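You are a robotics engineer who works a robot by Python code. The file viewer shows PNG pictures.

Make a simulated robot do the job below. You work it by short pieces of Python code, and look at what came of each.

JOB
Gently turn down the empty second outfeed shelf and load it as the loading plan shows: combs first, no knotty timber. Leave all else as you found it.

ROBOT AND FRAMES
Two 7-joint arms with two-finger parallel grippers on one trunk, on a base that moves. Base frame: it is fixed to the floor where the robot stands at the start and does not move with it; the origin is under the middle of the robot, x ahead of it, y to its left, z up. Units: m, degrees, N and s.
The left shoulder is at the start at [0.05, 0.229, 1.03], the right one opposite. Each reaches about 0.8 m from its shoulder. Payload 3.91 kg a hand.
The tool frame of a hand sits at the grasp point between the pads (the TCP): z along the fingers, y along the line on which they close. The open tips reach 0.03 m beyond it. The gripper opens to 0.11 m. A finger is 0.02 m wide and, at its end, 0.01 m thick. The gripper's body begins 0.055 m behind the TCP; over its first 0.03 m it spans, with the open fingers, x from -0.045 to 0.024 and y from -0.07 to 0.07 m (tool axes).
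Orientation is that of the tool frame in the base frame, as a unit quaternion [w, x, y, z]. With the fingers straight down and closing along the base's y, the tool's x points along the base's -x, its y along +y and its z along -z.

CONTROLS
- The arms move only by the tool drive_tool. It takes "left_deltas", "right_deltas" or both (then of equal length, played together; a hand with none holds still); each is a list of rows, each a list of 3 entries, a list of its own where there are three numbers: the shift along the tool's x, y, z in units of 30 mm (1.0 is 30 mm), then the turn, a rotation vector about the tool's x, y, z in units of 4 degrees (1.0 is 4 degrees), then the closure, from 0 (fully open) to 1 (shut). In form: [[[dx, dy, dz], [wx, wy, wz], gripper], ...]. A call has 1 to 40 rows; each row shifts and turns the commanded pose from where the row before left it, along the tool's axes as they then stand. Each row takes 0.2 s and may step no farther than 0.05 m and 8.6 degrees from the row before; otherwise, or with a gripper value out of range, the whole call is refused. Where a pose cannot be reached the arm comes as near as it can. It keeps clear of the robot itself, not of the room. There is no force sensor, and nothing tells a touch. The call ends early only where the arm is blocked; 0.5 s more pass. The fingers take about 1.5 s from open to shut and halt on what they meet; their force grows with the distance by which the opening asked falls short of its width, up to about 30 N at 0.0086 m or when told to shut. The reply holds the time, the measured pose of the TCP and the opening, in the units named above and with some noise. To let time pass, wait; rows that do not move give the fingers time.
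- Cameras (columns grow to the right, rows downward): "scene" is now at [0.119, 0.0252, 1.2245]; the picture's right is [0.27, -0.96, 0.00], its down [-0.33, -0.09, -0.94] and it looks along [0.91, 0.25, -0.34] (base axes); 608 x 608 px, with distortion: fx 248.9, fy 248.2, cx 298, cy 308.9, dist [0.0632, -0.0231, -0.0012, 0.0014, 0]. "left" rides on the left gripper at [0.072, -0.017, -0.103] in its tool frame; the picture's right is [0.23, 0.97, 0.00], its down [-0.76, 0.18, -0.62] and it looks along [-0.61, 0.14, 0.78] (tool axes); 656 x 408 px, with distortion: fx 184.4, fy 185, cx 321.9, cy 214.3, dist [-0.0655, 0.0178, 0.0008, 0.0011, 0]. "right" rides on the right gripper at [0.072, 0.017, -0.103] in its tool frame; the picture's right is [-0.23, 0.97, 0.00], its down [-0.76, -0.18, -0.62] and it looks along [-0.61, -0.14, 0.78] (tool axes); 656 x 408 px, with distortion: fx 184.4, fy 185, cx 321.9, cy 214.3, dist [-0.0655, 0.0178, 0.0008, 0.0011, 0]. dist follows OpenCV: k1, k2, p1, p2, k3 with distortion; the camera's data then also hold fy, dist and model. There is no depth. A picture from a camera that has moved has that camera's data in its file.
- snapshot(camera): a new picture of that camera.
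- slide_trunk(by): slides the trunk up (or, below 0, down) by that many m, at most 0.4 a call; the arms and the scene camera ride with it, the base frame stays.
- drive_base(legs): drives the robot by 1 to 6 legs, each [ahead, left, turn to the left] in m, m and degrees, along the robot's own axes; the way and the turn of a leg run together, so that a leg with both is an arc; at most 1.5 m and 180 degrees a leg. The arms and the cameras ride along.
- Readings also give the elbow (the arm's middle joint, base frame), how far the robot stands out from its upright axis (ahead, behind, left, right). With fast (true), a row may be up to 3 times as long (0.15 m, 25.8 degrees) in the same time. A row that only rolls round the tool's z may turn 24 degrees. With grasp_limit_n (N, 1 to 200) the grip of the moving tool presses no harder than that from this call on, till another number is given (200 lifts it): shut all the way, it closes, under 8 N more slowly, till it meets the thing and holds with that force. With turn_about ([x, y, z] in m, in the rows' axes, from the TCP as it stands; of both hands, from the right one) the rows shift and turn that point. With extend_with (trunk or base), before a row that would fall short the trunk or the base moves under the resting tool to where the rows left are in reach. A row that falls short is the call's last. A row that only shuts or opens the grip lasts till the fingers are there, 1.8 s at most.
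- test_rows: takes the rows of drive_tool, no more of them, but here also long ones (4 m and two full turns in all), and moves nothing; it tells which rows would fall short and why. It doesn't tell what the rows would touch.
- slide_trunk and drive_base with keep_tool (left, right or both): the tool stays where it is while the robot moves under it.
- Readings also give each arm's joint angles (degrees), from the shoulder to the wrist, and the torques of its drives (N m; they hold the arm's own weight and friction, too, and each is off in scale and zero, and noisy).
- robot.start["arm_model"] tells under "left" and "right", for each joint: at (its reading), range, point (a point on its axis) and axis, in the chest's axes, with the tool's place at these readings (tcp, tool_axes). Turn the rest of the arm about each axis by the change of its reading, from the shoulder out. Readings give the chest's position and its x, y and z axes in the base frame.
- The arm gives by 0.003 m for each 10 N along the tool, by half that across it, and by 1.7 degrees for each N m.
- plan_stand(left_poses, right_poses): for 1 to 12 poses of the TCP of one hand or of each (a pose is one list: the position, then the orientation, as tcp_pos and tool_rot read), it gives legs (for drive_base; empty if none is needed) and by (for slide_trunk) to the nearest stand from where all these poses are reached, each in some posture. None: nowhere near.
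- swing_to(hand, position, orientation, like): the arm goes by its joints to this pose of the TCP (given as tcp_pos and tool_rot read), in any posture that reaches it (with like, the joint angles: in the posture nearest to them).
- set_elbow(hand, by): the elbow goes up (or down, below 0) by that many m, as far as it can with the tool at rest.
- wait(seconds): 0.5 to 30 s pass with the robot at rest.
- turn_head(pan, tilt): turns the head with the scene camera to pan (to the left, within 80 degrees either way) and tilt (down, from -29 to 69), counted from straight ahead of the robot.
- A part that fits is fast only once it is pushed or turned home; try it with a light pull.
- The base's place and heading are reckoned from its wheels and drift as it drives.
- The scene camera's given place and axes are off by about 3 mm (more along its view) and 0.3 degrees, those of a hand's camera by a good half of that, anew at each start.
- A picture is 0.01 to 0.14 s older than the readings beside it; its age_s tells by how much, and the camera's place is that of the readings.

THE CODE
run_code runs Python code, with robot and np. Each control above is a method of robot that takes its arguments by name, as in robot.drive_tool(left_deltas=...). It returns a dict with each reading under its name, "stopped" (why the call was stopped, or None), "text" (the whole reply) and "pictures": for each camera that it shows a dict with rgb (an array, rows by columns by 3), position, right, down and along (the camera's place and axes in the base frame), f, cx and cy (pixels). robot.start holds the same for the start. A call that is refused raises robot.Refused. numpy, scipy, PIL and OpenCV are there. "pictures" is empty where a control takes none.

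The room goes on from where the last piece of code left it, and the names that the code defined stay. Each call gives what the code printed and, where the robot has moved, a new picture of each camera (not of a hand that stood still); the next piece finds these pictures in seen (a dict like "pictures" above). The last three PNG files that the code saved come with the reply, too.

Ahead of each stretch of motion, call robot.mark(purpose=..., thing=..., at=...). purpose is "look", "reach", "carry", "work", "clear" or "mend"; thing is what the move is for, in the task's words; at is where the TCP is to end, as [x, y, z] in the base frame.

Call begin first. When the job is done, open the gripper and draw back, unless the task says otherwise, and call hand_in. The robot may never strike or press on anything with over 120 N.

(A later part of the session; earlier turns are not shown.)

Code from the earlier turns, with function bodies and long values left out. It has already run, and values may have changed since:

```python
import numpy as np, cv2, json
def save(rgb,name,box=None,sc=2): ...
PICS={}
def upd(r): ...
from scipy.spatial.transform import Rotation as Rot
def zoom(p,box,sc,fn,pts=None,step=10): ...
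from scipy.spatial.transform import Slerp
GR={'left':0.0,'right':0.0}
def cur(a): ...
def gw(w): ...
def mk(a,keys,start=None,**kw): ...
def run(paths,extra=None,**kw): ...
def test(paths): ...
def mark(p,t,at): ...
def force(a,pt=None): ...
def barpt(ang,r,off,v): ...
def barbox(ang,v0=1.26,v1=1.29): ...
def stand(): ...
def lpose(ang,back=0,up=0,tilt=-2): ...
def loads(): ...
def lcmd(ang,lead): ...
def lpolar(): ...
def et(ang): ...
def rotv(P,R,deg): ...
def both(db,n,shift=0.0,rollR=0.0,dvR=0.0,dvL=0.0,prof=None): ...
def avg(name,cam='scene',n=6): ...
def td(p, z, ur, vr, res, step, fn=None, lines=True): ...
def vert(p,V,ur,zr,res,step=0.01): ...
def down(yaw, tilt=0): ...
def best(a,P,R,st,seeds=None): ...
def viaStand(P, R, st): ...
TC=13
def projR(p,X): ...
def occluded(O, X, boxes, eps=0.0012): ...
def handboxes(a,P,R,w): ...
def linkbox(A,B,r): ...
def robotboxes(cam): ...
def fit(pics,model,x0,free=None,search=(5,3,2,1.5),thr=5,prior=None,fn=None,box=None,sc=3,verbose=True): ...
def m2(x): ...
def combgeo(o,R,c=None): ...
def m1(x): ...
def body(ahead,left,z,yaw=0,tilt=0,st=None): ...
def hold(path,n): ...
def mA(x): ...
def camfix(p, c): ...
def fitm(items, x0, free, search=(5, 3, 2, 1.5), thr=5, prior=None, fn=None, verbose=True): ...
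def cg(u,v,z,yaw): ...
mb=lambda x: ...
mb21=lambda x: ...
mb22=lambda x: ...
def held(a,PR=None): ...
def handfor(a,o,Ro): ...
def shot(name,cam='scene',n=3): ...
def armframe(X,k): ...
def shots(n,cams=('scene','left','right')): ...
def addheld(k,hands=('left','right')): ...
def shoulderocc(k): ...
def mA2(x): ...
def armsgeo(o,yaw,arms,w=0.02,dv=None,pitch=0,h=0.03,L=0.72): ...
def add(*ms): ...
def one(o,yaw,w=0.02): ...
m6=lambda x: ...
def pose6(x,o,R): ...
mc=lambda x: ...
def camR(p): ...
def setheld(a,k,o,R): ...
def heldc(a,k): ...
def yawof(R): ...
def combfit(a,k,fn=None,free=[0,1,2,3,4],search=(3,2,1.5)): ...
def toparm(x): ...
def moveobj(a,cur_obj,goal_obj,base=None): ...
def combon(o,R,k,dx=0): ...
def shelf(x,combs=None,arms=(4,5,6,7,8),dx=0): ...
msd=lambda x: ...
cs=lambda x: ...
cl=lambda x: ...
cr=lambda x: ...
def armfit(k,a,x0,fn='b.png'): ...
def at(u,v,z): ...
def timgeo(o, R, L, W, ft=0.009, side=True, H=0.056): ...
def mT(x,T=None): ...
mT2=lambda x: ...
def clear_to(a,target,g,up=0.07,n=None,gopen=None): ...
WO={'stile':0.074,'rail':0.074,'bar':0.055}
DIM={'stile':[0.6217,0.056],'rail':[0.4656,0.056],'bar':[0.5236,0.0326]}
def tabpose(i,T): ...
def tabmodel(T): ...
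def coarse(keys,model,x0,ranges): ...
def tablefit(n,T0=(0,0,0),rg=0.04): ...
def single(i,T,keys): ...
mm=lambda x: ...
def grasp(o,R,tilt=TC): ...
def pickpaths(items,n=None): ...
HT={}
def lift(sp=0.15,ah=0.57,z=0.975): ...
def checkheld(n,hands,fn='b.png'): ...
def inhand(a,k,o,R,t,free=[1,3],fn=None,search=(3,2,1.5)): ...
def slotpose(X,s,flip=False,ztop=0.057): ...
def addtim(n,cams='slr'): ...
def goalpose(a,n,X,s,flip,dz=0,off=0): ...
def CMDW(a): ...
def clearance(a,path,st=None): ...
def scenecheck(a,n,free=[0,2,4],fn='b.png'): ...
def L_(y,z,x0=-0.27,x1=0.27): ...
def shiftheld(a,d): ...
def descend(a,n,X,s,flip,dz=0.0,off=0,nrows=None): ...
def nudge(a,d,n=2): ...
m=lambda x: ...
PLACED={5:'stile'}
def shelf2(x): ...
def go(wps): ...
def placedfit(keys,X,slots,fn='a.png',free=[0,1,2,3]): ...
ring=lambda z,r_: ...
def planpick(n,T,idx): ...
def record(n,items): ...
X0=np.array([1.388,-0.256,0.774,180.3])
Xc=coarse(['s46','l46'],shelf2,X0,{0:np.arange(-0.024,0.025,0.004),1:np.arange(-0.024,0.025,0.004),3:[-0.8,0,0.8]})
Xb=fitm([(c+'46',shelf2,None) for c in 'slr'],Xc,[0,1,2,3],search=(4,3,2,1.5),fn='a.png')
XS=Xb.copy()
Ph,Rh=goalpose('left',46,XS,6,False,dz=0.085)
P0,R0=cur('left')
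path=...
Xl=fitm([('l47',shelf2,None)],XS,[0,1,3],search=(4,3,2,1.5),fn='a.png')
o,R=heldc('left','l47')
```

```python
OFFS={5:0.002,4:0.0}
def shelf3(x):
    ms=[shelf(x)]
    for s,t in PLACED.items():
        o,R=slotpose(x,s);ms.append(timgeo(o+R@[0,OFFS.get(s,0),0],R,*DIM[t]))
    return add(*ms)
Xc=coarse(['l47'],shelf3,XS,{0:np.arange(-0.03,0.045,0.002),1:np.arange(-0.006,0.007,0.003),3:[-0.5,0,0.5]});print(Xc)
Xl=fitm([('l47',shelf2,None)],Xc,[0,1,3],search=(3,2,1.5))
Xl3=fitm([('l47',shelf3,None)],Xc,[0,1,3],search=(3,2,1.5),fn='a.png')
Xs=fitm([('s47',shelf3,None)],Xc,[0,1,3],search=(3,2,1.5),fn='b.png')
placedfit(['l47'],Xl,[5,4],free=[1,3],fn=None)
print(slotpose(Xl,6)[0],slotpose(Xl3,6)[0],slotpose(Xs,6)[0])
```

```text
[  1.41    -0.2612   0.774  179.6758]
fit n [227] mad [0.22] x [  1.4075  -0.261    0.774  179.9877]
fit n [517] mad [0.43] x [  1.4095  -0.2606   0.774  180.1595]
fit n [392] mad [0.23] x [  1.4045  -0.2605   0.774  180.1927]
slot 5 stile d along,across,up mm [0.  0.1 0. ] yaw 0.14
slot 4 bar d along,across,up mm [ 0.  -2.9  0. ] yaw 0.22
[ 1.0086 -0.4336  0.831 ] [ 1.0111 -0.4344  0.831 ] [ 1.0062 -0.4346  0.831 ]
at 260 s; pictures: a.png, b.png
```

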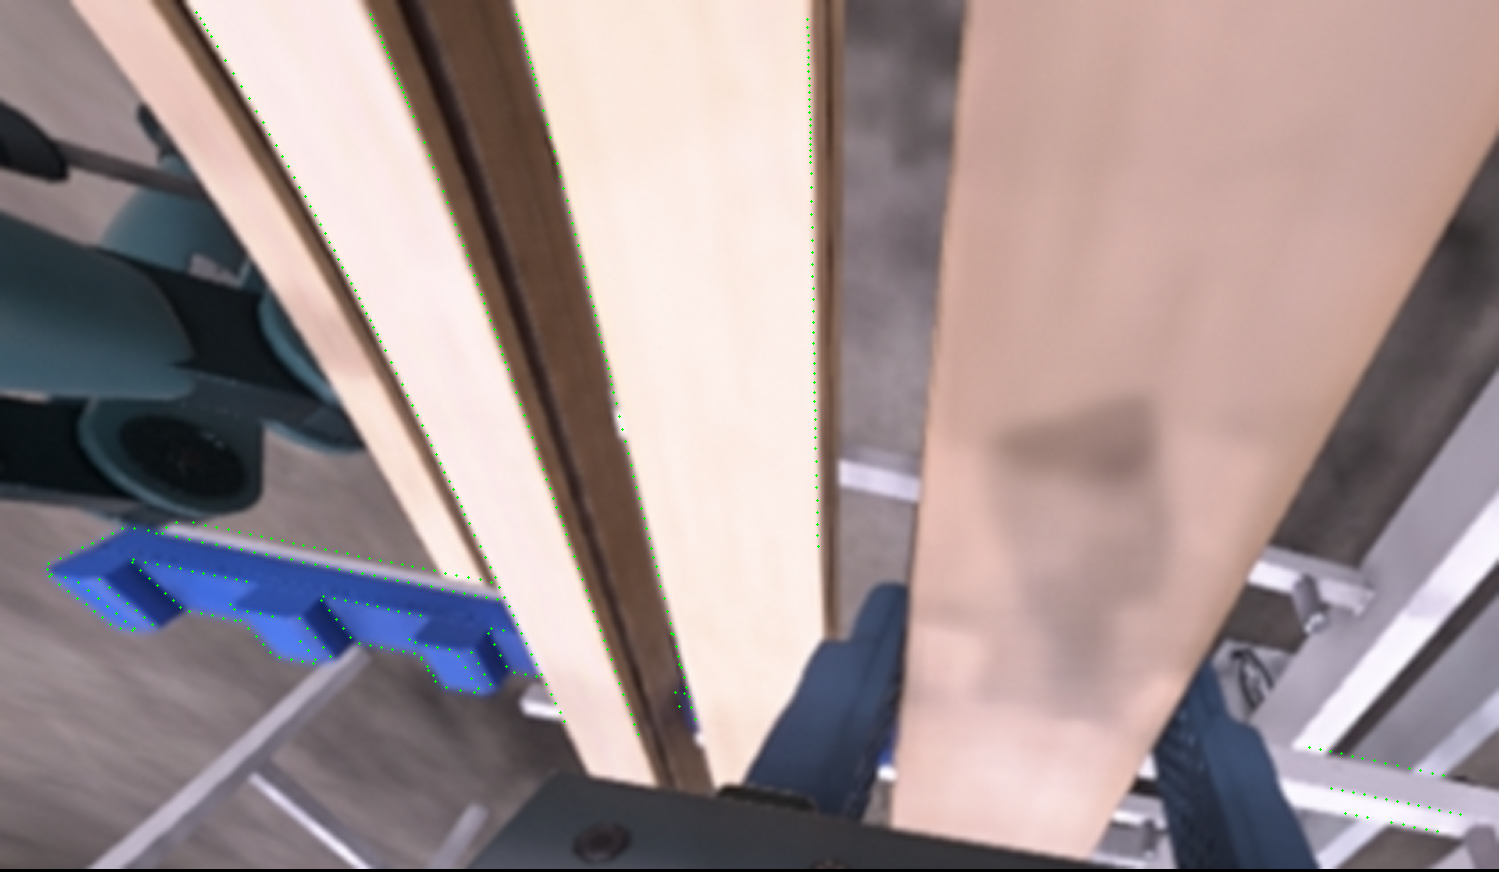

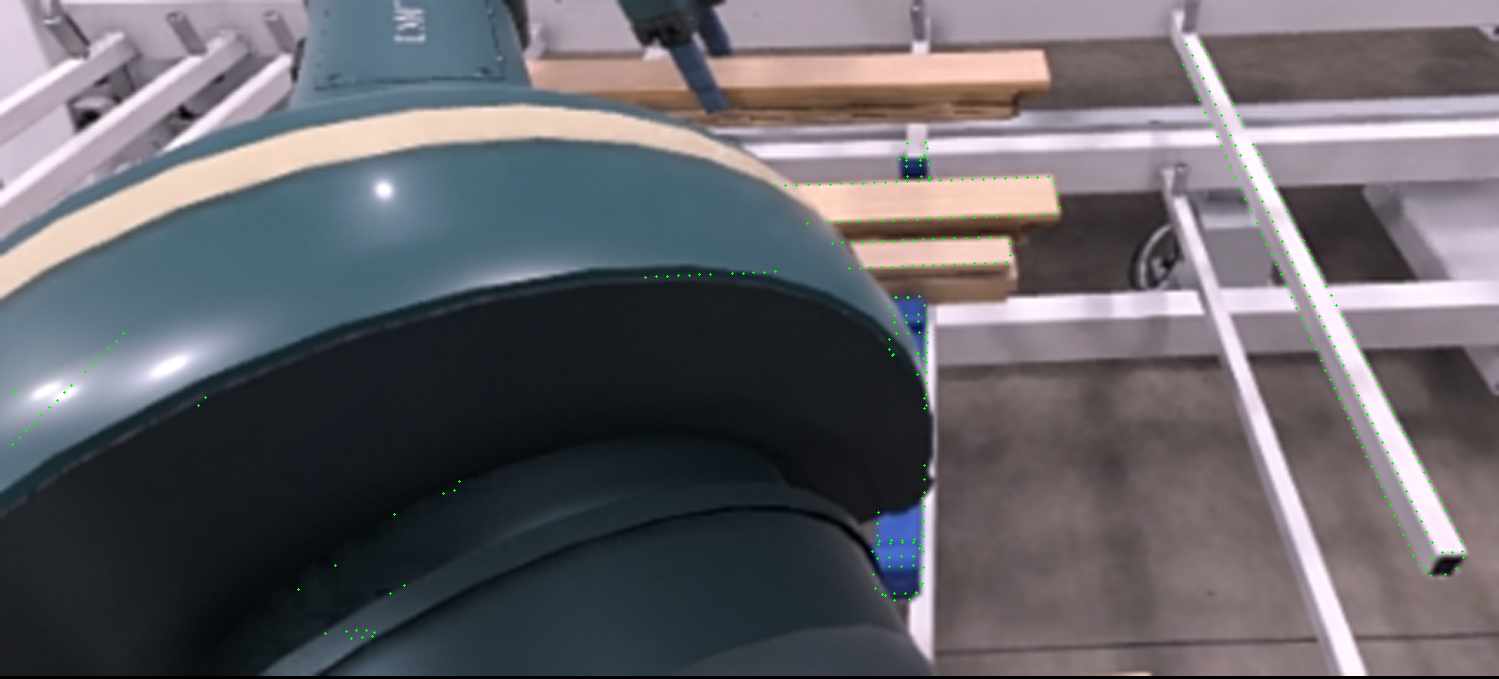

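```python
XS=np.array([1.4070,-0.261,0.774,180.08])
o,R=heldc('left','l47')
PICS['tmp']=dict(PICS['l47']);PICS['tmp']['occ']=PICS['l47']['occ0']
z=fitm([('tmp',lambda x:timgeo(*pose6(x,o,R),*DIM['stile']),None)],[0]*6,[1,3],search=(3,2,1.5));setheld('left','l47',*pose6(z,o,R));shiftheld('left',[-0.001,0,0])
path=descend('left',47,XS,6,False,dz=-0.002);print(len(path))
r=run({'left':path});loads()
shots(48,('scene','left'))
o,R=heldc('left','l48');print(o,yawof(R),R[2])
zoom('s48',(150,240,340,360),7,'a.png')
```

```text
fit n [128] mad [0.1] x [ 0.     -0.0001  0.     -0.2465  0.      0.    ]
move mm [ 18.5   3.4 -87.8] rot [ 0.26 -0.12  0.02]
11
left rows 10 err mm [ 0.3 -2.   2.8] deg [0.2 0.1 0.3]
t 262.5 stopped None | base R [ 1.7853 -0.2403] 122.1 | chest z 1.1507 out [0.602, 0.295, 0.835, 0.408]
  left R [ 1.0091 -0.4353  0.8411] w 0.0554 q [25.8, 88.4, -62.0, 37.1, 134.0, -68.3, -94.5] elb [ 1.2922 -0.4671  1.1316]
  right R [1.6083 0.324  0.9765] w 0.0328 q [66.7, 22.6, -50.6, 82.3, 52.5, -105.1, 42.4] elb [1.8969 0.2129 1.0477]
   R [-0.4 -0.2  3. ] 3.0  L [-0.5  0.3  2.1] 2.2 | tq [16.59, 0.05, 5.69, 3.4, -0.23, 0.33, -0.07] [4.2, 15.94, 3.7, -3.25, 0.45, 0.03, -0.1]
[ 1.0077 -0.4342  0.8323] 90.04523903407106 [0.0093 0.0018 1.    ]
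at 262 s; pictures: scene, left, a.png
```

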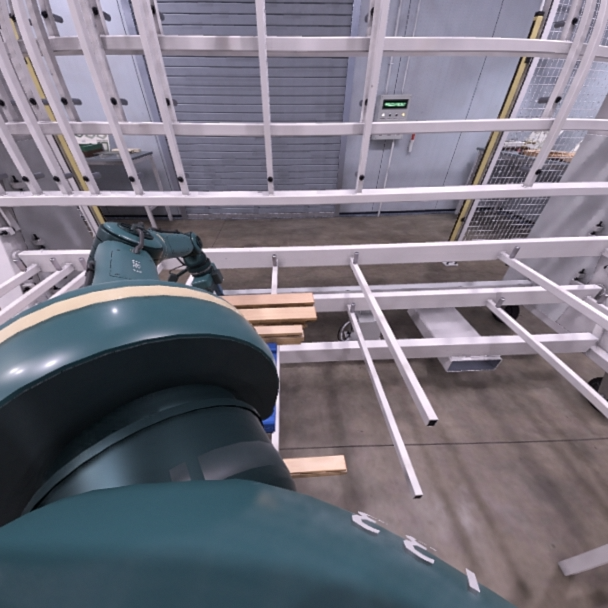

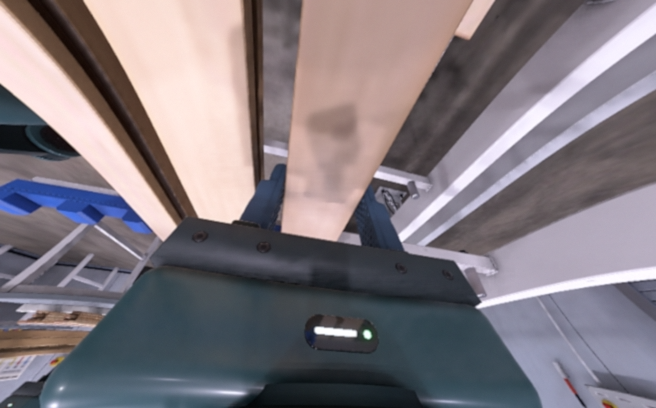

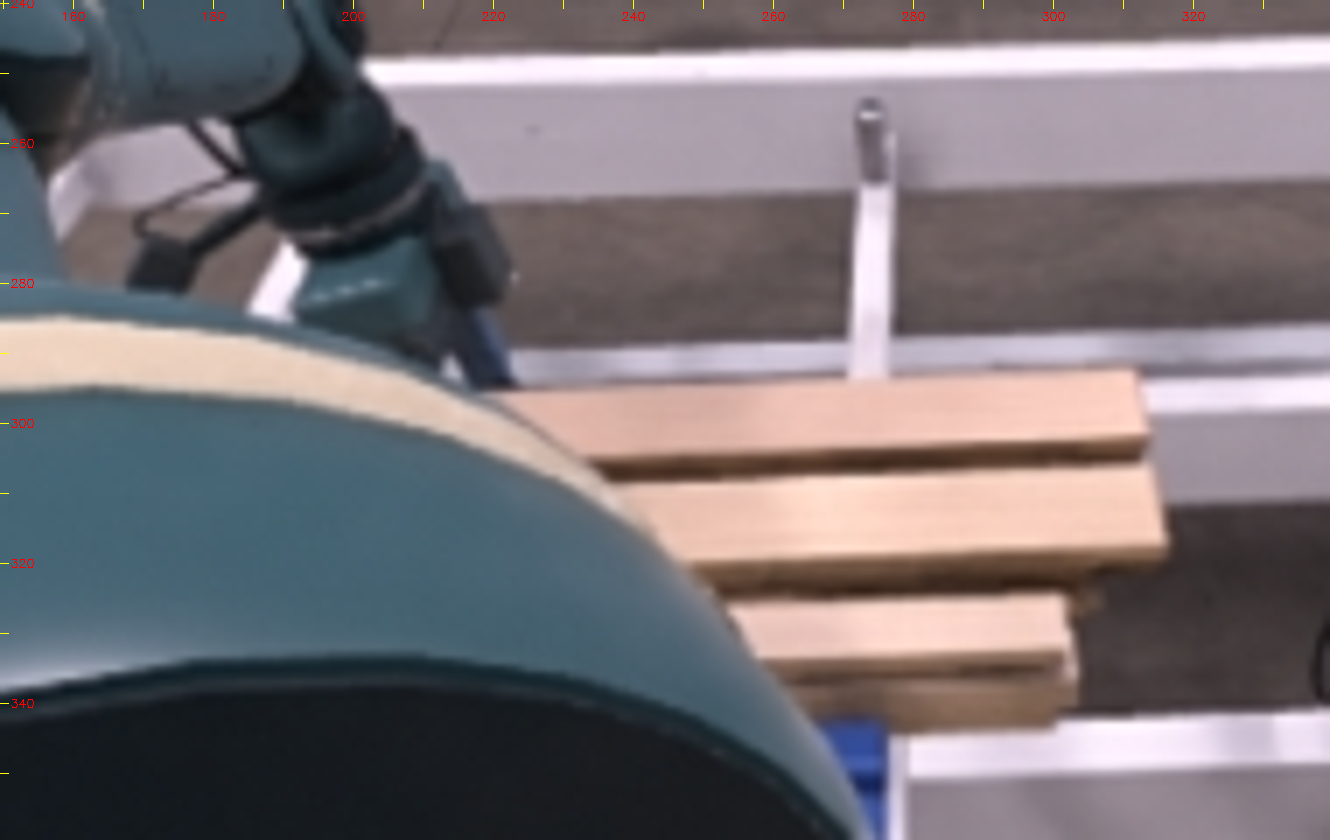

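```python
RST=(1.80,-0.225,209)
tl=body(0.59,0.185,0.975,0,TC)
pl=clear_to('left',tl,gw(WO['rail']),up=0.05,gopen=gw(0.063))
o,R=slotpose(XS,3,True);Pw,Rw=moveobj('right',held('right'),(o+[0,0,0.09],R));Pn,Rn=viaStand(Pw,Rw,RST)
pr=hold(mk('right',[(Pn,Rn)],v=0.12,w=22,acc=0.15),4)
print(len(pl),len(pr));clearance('right',pr[4:])
t=test({'left':pl,'right':pr})
if 'every row' in t['text']:
    mark('clear','second stile',tl[0])
    r=run({'left':pl,'right':pr})
    HOLD=['right'];PLACED[6]='stile';OFFS={5:0,4:-0.002,6:0}
```

```text
21 22
axis-to-timber [0.154 0.153 0.15  0.145 0.139 0.129 0.121 0.116 0.114 0.115 0.118 0.121 0.127 0.136 0.147 0.158 0.165 0.168] q end [ 68.  15. -53.  63.  61. -93. -24.] err 0.0
every row is in reach
left rows 21 err mm [ 0.3 -0.2  0.4] deg [0.1 0.1 0.1]
right rows 21 err mm [0.7 0.8 0.2] deg [-0.2 -0.  -0.3]
t 268.5 stopped None | base R [ 1.7853 -0.2403] 122.1 | chest z 1.1493 out [0.66, 0.295, 0.42, 0.37]
  left R [1.3153 0.161  0.9754] w 0.0739 q [65.7, 24.7, -46.4, 78.7, 50.7, -104.6, 35.7] elb [ 1.3229 -0.1535  1.0434]
  right R [1.5473 0.3262 0.9288] w 0.0328 q [69.3, 15.4, -55.5, 61.9, 63.5, -91.6, -23.8] elb [1.8579 0.2054 1.0519]
at 269 s; pictures: scene, right, left
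```

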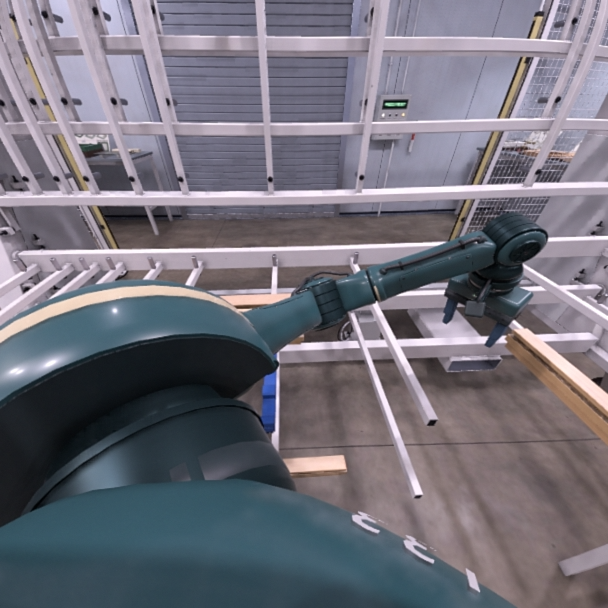

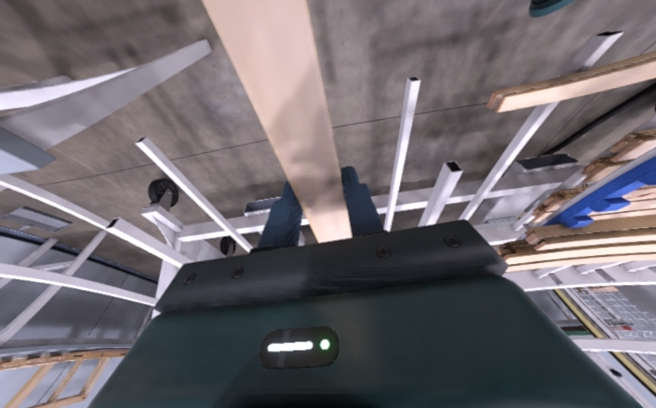

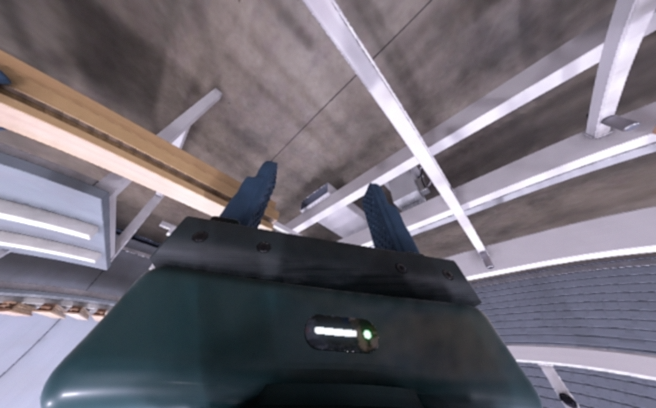

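```python
mark('carry','second bar to its slot in the combs',Pw-[0,0,0.09])
upd(robot.turn_head(pan=-10,tilt=42))
r=go([RST])
shots(49);addtim(49)
X1=XS+[0,0.006,0,-0.7]
Xc=coarse(['s49','r49','l49'],shelf3,X1,{0:np.arange(-0.024,0.025,0.003),1:np.arange(-0.02,0.021,0.004),3:[-0.6,0,0.6]});print(Xc)
XX={c:fitm([(c+'49',shelf2,None)],Xc,[0,1,3],search=(4,3,2,1.5),fn={'s':'a.png','r':'b.png','l':None}[c]) for c in 'slr'}
def refit(a,n):
    k=a[0]+str(n);o,R=heldc(a,k);PICS['tmp']=dict(PICS[k]);PICS['tmp']['occ']=PICS[k]['occ0']
    z=fitm([('tmp',lambda x:timgeo(*pose6(x,o,R),*DIM[HT[a]]),None)],[0]*6,[1,3],search=(3,2,1.5));setheld(a,k,*pose6(z,o,R))
    o,R=heldc(a,k);print(a,'held',o,round(yawof(R),2),R[2])
refit('right',49)
for c,X in XX.items(): print(c,slotpose(X,3)[0],X[3]+90)
placedfit(['r49'],XX['r'],[4,5,6],free=[1,3],fn=None)
z=scenecheck('right',49,[0,2,4],'c.png');z=scenecheck('right',49,[0,1,3],None)
```

```text
t 274.5 stopped None | base R [ 1.8023 -0.2196] -152.5 | chest z 1.1487 out [0.66, 0.295, 0.42, 0.37]
  left R [ 1.3671 -0.6638  0.9753] w 0.0739 q [65.7, 24.7, -46.4, 78.7, 50.7, -104.6, 35.7] elb [ 1.6789 -0.6762  1.0434]
  right R [ 1.2186 -0.4196  0.9279] w 0.0328 q [69.3, 15.4, -55.5, 61.9, 63.5, -91.6, -23.8] elb [ 1.3637 -0.1214  1.0519]
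[  1.404  -0.251   0.774 179.38 ]
fit n [381] mad [0.41] x [  1.4052  -0.2536   0.774  178.8264]
fit n [316] mad [0.29] x [  1.4074  -0.2526   0.774  178.9548]
fit n [143] mad [0.26] x [  1.4045  -0.2508   0.774  179.0506]
fit n [137] mad [0.15] x [ 0.     -0.0001  0.      0.1728  0.      0.    ]
right held [ 1.2175 -0.4243  0.9194] 268.91 [0.0014 0.0026 0.9998]
s [ 1.2149 -0.4225  0.831 ] 268.82637728527516
l [ 1.2174 -0.4219  0.831 ] 268.9547920321579
r [ 1.2148 -0.4204  0.831 ] 269.05058981812
slot 4 bar d along,across,up mm [ 0.  -1.9  0. ] yaw -0.28
slot 5 stile d along,across,up mm [0.  0.1 0. ] yaw 0.22
slot 6 stile d along,across,up mm [ 0.  -1.7  0. ] yaw 0.9
scene: d mm [-1.7  0.   1.8] yaw pitch [0.   0.17]
scene: d mm [-0.5 -2.2  0. ] yaw pitch [0.2 0. ]
at 274 s; pictures: scene, right, left, a.png, b.png, c.png
```

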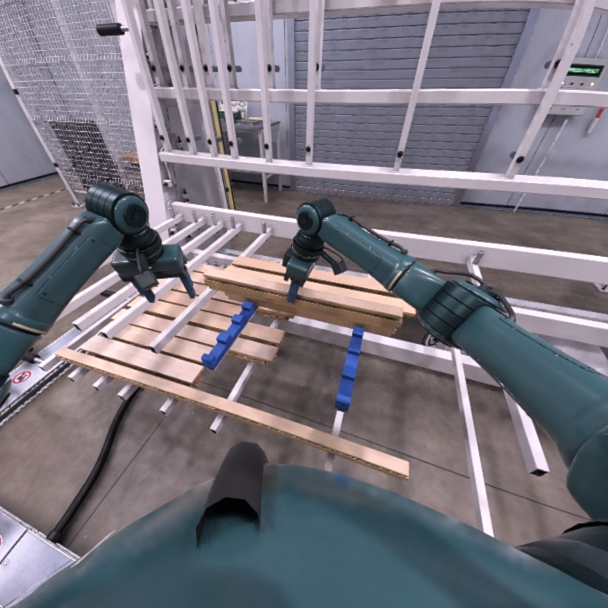

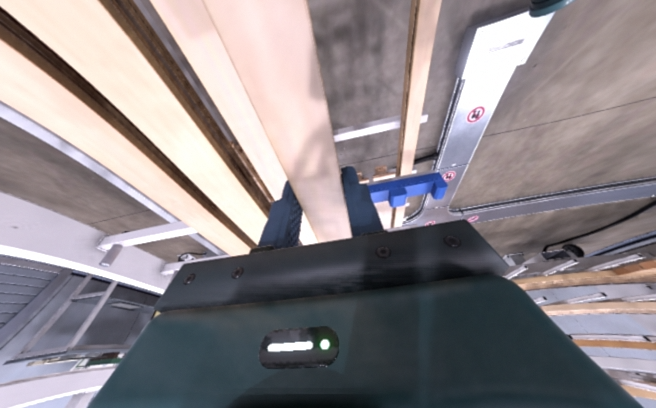

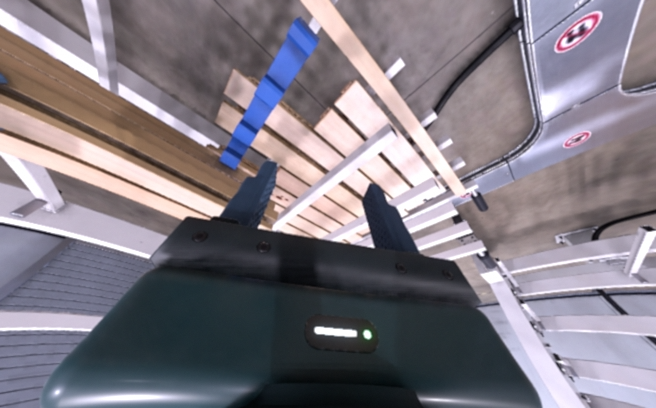

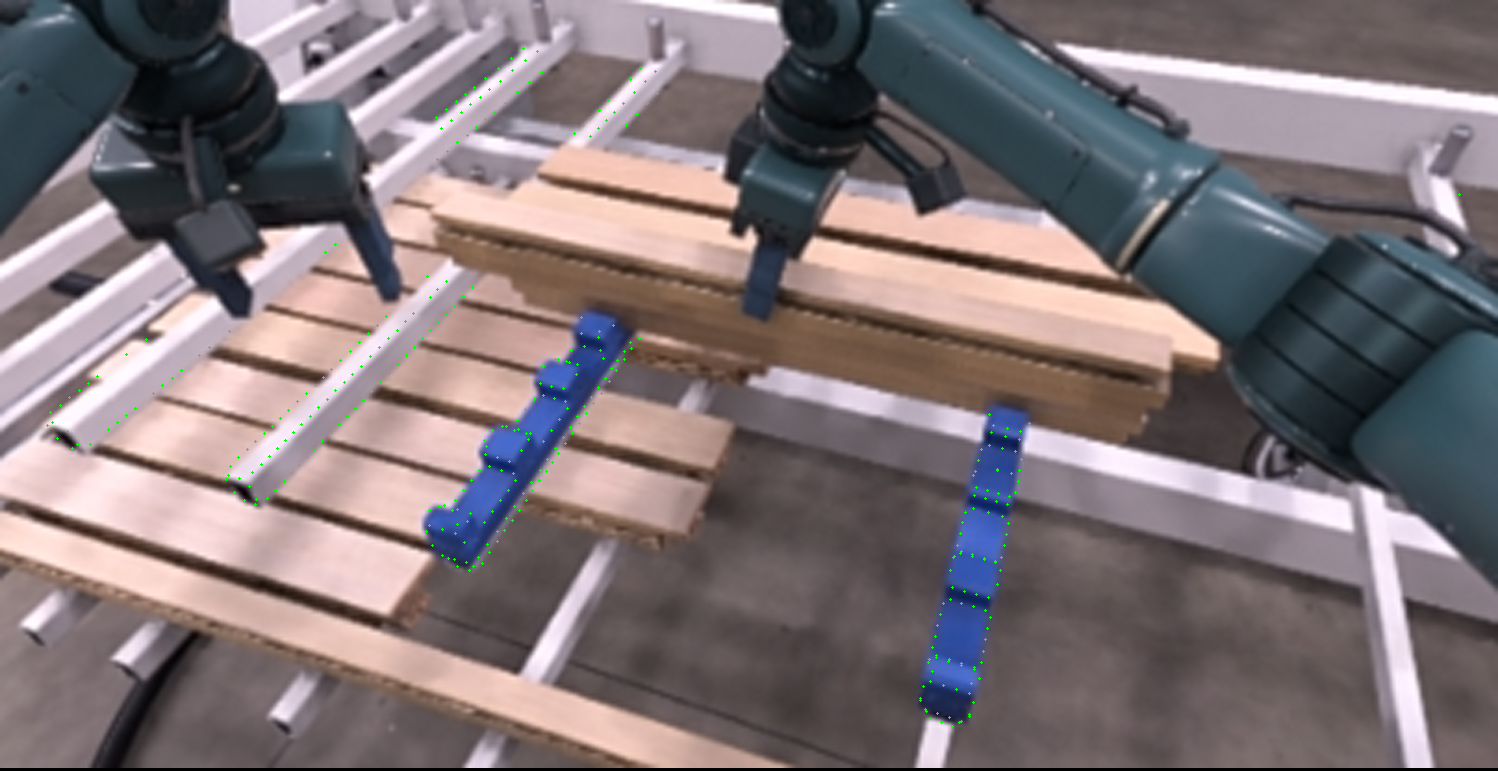

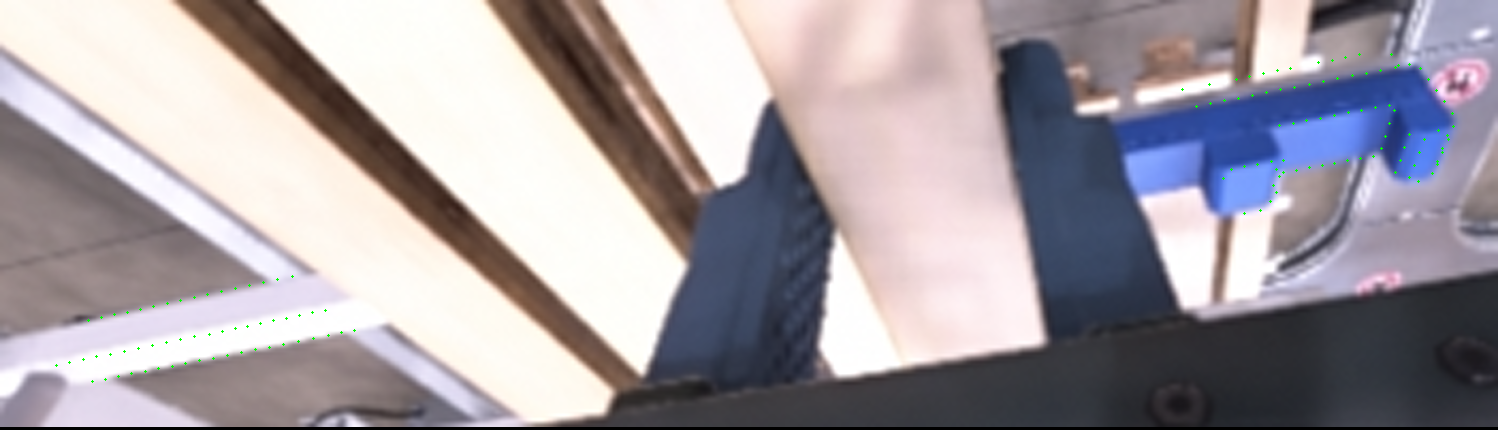

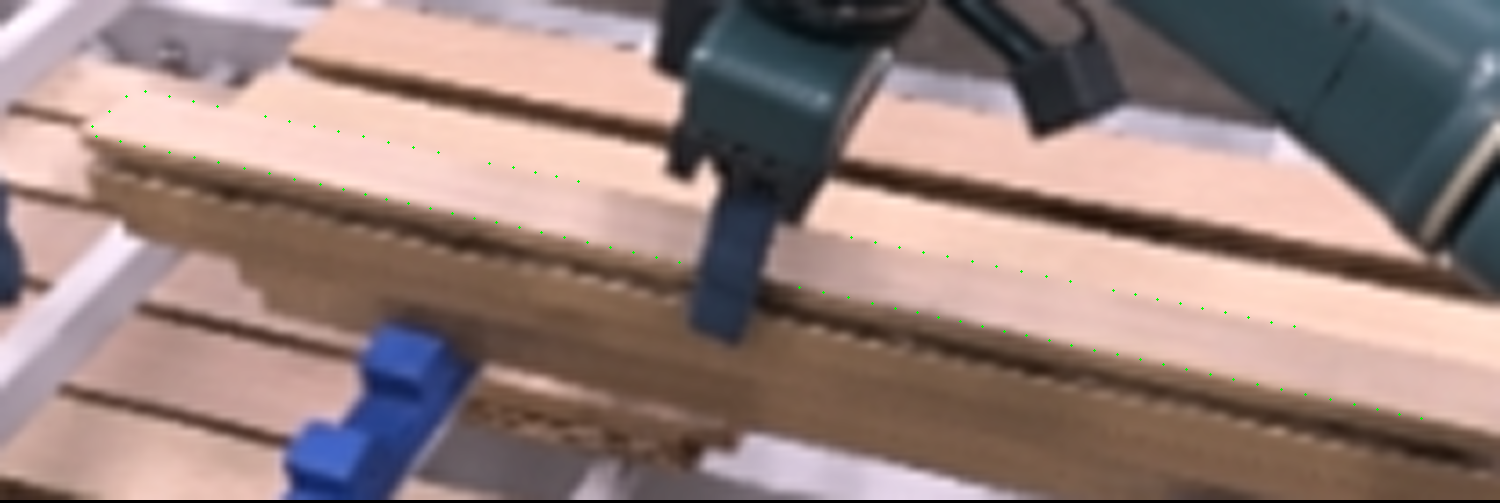

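```python
XS=np.array([1.4052,-0.2522,0.774,178.93]);shiftheld('right',[-0.001,0,0])
path=descend('right',49,XS,3,True,dz=-0.002,off=-0.0005);print(len(path))
r=run({'right':path});loads()
shots(50,('scene','right'))
o,R=heldc('right','r50');print(o,yawof(R),R[2])
zoom('s50',(190,240,430,380),6.2,'a.png')
```

```text
move mm [ -1.8   1.9 -90.4] rot [0.09 0.14 0.02]
11
right rows 10 err mm [ 0.9 -1.2  2.2] deg [ 0.  -0.1 -0. ]
t 276.6 stopped None | base R [ 1.8022 -0.2197] -152.5 | chest z 1.1487 out [0.661, 0.295, 0.42, 0.362]
  left R [ 1.3673 -0.664   0.9755] w 0.0739 q [65.7, 24.7, -46.4, 78.7, 50.7, -104.6, 35.7] elb [ 1.6789 -0.6762  1.0434]
  right R [ 1.2178 -0.4189  0.8397] w 0.0328 q [62.1, 14.0, -57.2, 56.2, 59.9, -82.1, -28.1] elb [ 1.3772 -0.1227  1.0187]
   R [-0.3 -1.3  0.5] 1.5  L [-0.2 -0.  -0.2] 0.3 | tq [16.81, -1.34, 4.33, 3.72, 0.09, 0.44, -0.05] [15.35, 0.91, 5.17, 2.44, -0.04, 0.24, 0.07]
[ 1.2151 -0.4213  0.8318] 269.00809764197083 [0.001  0.0001 0.9999]
at 277 s; pictures: scene, right, a.png
```

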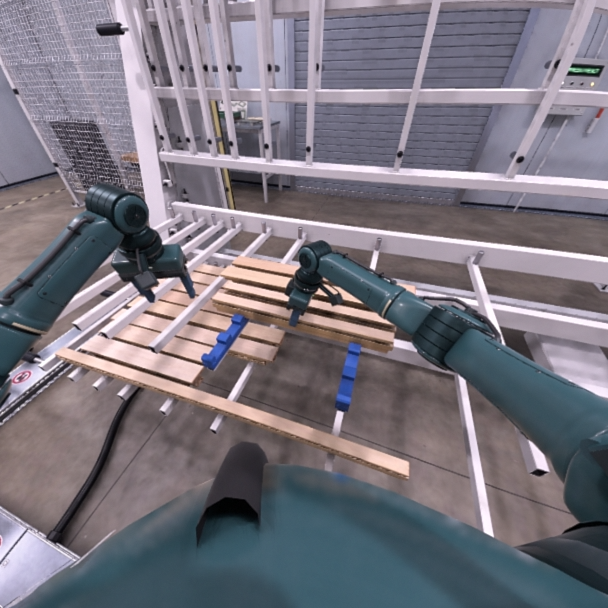

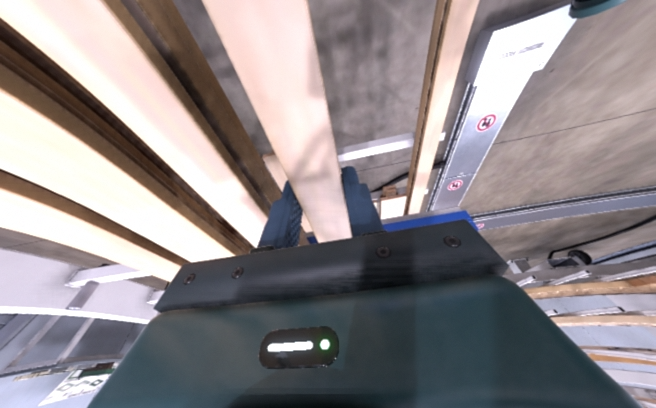

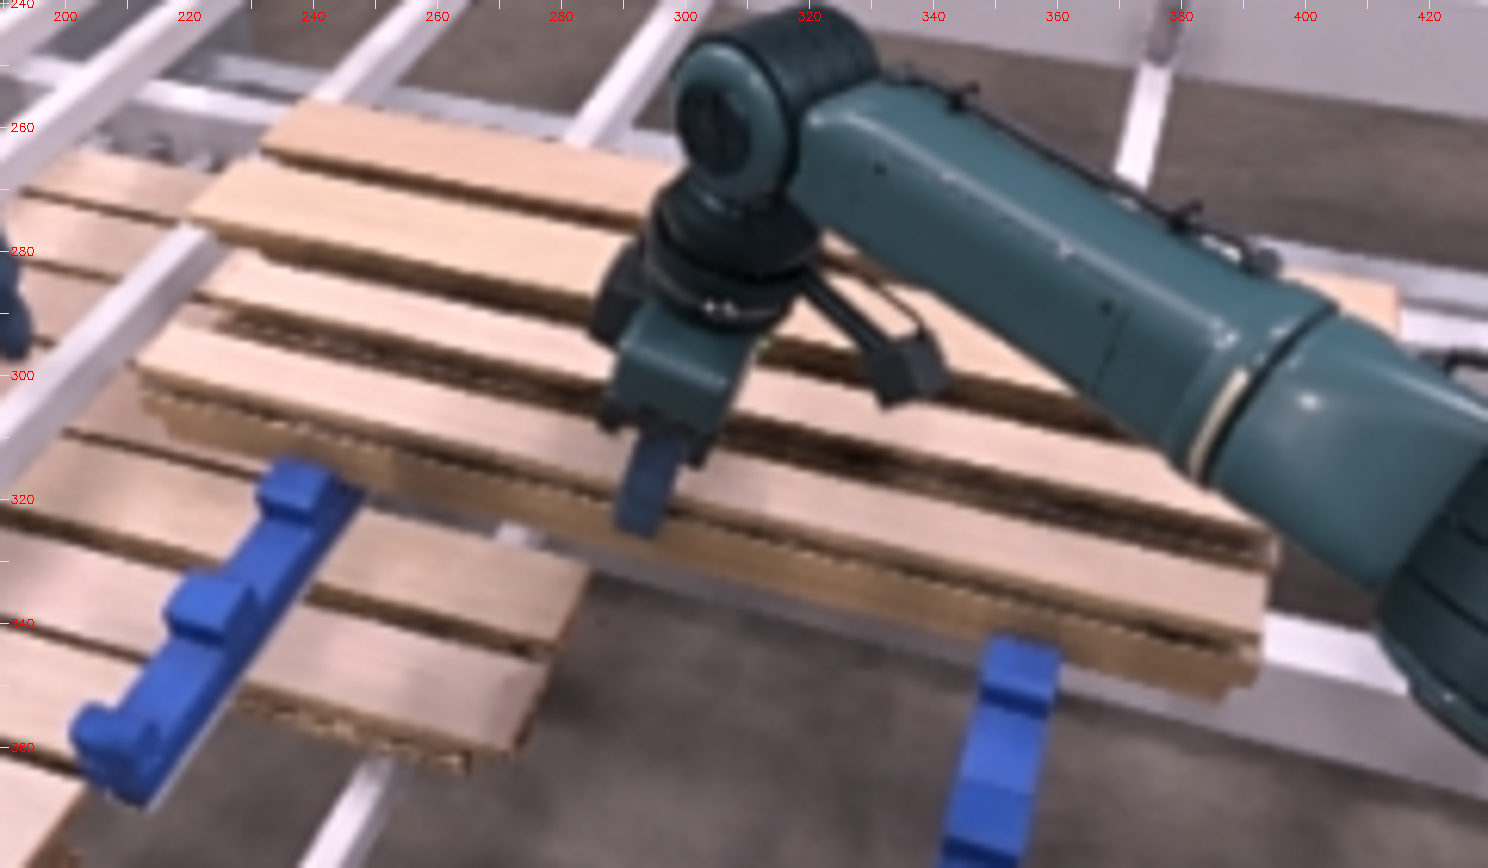

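```python
tr=body(0.59,-0.185,0.975,0,TC)
pr=clear_to('right',tr,gw(WO['rail']),up=0.05,gopen=gw(0.041))
mark('clear','second bar',tr[0])
r=run({'right':pr})
HOLD=[];PLACED[3]='bar';OFFS[3]=0
shots(51)
placedfit(['r51','l51'],XS,[3,4,5,6],free=[1,3],fn=None)
Tg=[0.028,-0.014,-0.6]
o1,_=tabpose(1,Tg);o5,_=tabpose(5,Tg);print(o1,o5,yawof(tabpose(1,Tg)[1]),yawof(tabpose(5,Tg)[1]))
save(PICS['s51']['rgb'],'a.png',box=(150,200,500,450),sc=4)
```

```text
right rows 13 err mm [ 1.  -1.5  0.7] deg [-0.2  0.1 -0.3]
t 280.9 stopped None | base R [ 1.8022 -0.2197] -152.5 | chest z 1.15 out [0.619, 0.295, 0.42, 0.426]
  left R [ 1.3675 -0.664   0.9756] w 0.0739 q [65.6, 24.7, -46.4, 78.7, 50.6, -104.5, 35.7] elb [ 1.6789 -0.6762  1.0434]
  right R [ 1.1945 -0.3295  0.9757] w 0.0736 q [65.9, 25.9, -47.6, 79.8, 52.0, -103.9, 37.0] elb [ 1.3565 -0.062   1.047 ]
slot 3 bar d along,across,up mm [ 0.  -0.6  0. ] yaw -0.04
slot 4 bar d along,across,up mm [ 0.  -0.9  0. ] yaw -0.02
slot 5 stile d along,across,up mm [0.  1.6 0. ] yaw 0.41
slot 6 stile d along,across,up mm [0. 0. 0.] yaw 0.99
[1.8521 1.031  0.8856] [2.2192 1.0346 0.8856] 91.05349575529783 90.28826237744563
at 281 s; pictures: scene, right, a.png
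```

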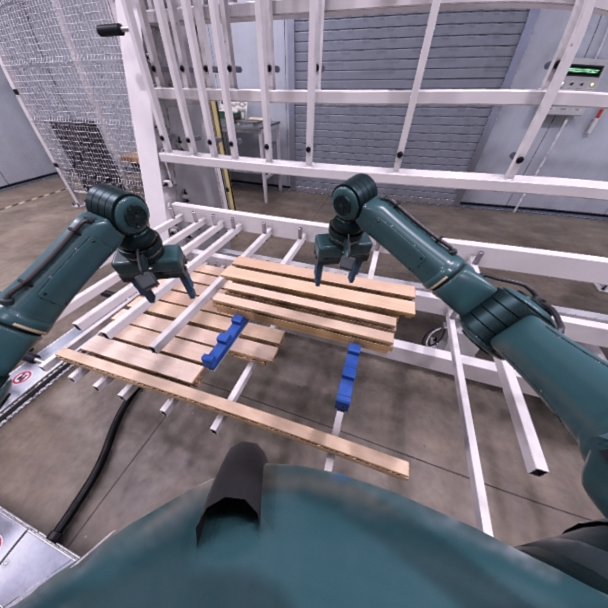

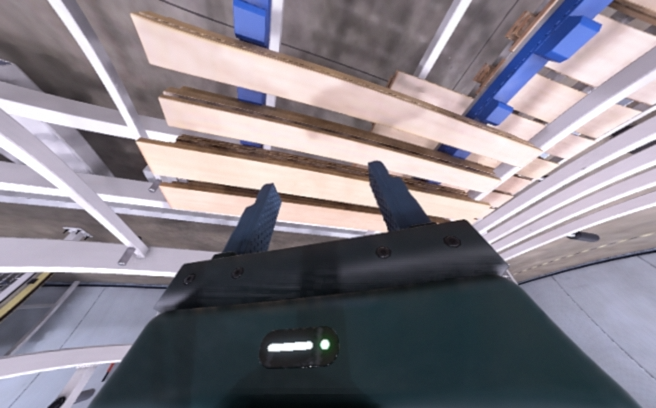

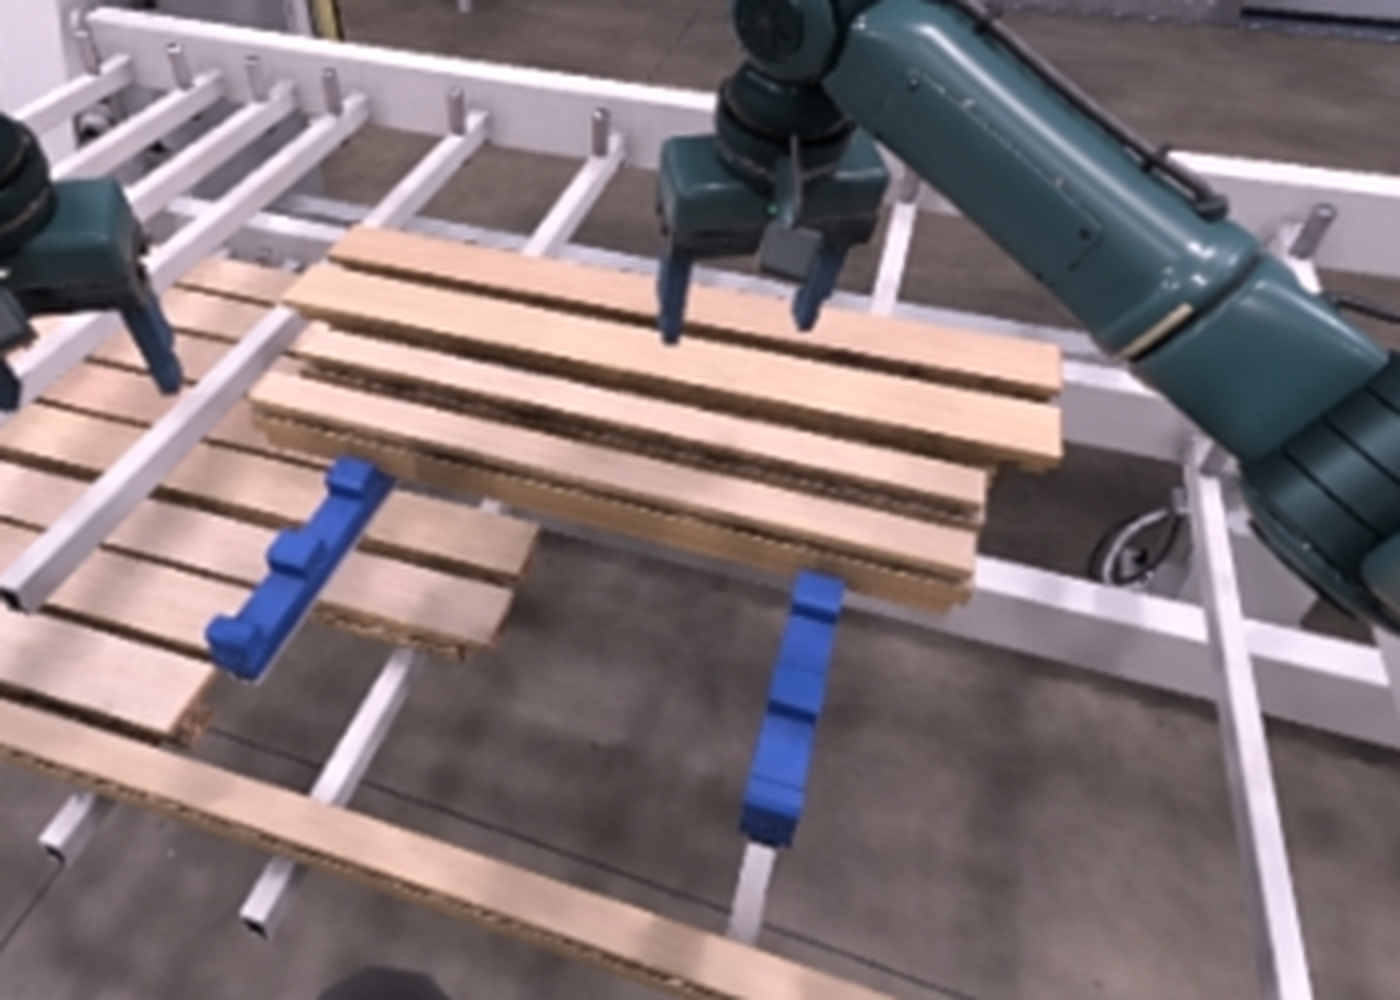

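```python
mark('reach','the two rails',o1+[0,0,0.008])
upd(robot.turn_head(pan=0,tilt=42))
r=go([(1.91,0.08,155),((o1[0]+o5[0])/2+0.012,0.44,90.3)])
shots(52)
T3=tablefit(52,Tg)
```

```text
t 288.4 stopped None | base R [2.0212 0.4104] 92.3 | chest z 1.1502 out [0.619, 0.295, 0.42, 0.425]
  left R [1.814  0.9969 0.9751] w 0.0739 q [65.6, 24.7, -46.4, 78.7, 50.6, -104.5, 35.7] elb [1.6686 0.7216 1.0455]
  right R [2.1912 1.0091 0.9754] w 0.0736 q [65.9, 25.8, -47.6, 79.6, 52.0, -103.8, 36.9] elb [2.3615 0.7449 1.0472]
coarse [ 0.043 -0.026 -0.6    0.   ]
fit n [284] mad [0.21] x [ 0.0424 -0.0268 -0.7493  0.    ]
fit n [287, 309, 332] mad [0.45, 0.55, 0.31] x [ 0.0438 -0.0268 -0.9605 -0.0007]
at 288 s; pictures: scene, right, left, a.png
```

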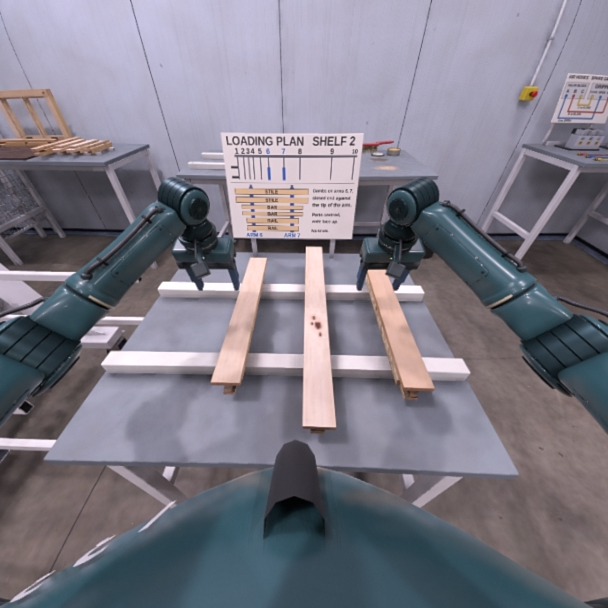

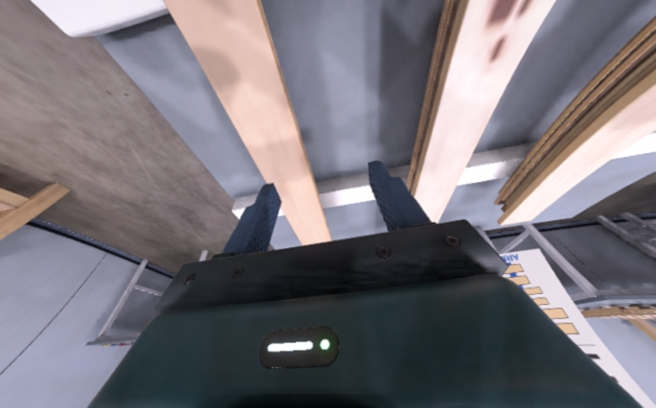

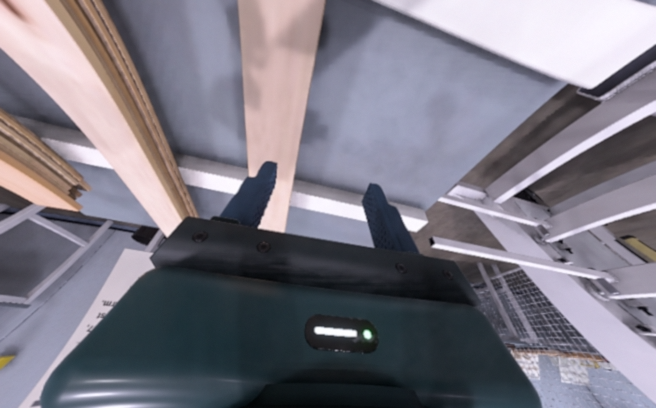

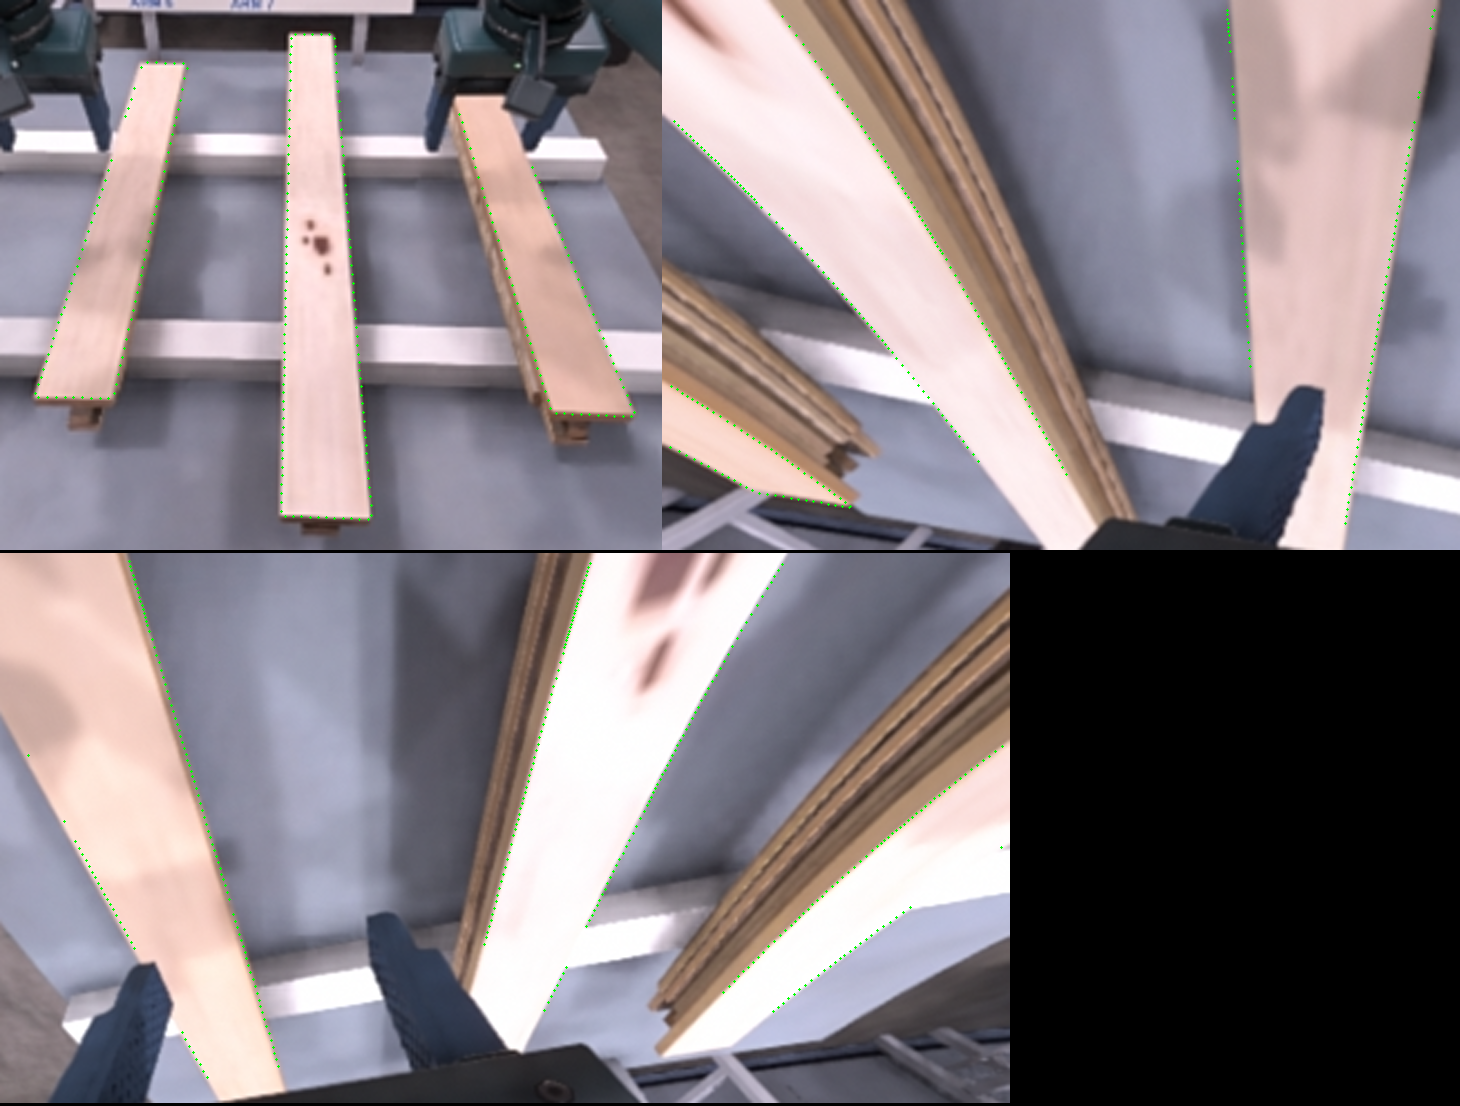

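```python
items,goal,ps=planpick(52,T3,{'left':1,'right':5})
ps={a:mk(a,[(P+[0,0,0.05],R),(P,R)],v=0.13,rnd=0.02,vend=0.12,n=10) for a,(P,R) in goal.items()}
test(ps);print(GR)
for a in ps: print(np.round([p[0]-goal[a][0] for p in ps[a]],3).T)
save(PICS['s52']['rgb'],'c.png',box=(210,122,375,250),sc=8)
```

```text
fit n [127] mad [0.16] x [0.     0.0015 0.     0.075  0.     0.    ]
left [1.8664 1.0164 0.8856] 90.77 goal [1.8679 1.0143 0.8937] vs nominal mm [1.5 1.  0.1] [ 0.01 -0.06  0.13]
fit n [164] mad [0.32] x [ 0.     -0.0015  0.      0.1717  0.      0.    ]
right [2.2365 1.0176 0.8856] 90.1 goal [2.2358 1.0145 0.8935] vs nominal mm [-0.7 -0.2 -0.1] [ 0.13 -0.14 -0.09]
every row is in reach
{'left': 0.32727272727272727, 'right': 0.32727272727272727}
[[-0.054 -0.049 -0.038 -0.024 -0.01  -0.001 -0.    -0.    -0.    -0.     0.   ]
 [-0.017 -0.016 -0.012 -0.008 -0.003 -0.    -0.    -0.    -0.    -0.     0.   ]
 [ 0.081  0.078  0.072  0.064  0.055  0.043  0.03   0.019  0.01   0.004  0.   ]]
[[-0.045 -0.04  -0.03  -0.017 -0.006 -0.001 -0.    -0.    -0.    -0.     0.   ]
 [-0.005 -0.005 -0.004 -0.002 -0.001 -0.    -0.    -0.    -0.    -0.     0.   ]
 [ 0.082  0.078  0.072  0.062  0.052  0.039  0.027  0.017  0.009  0.003  0.   ]]
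at 288 s; pictures: scene, a.png, b.png, c.png
```

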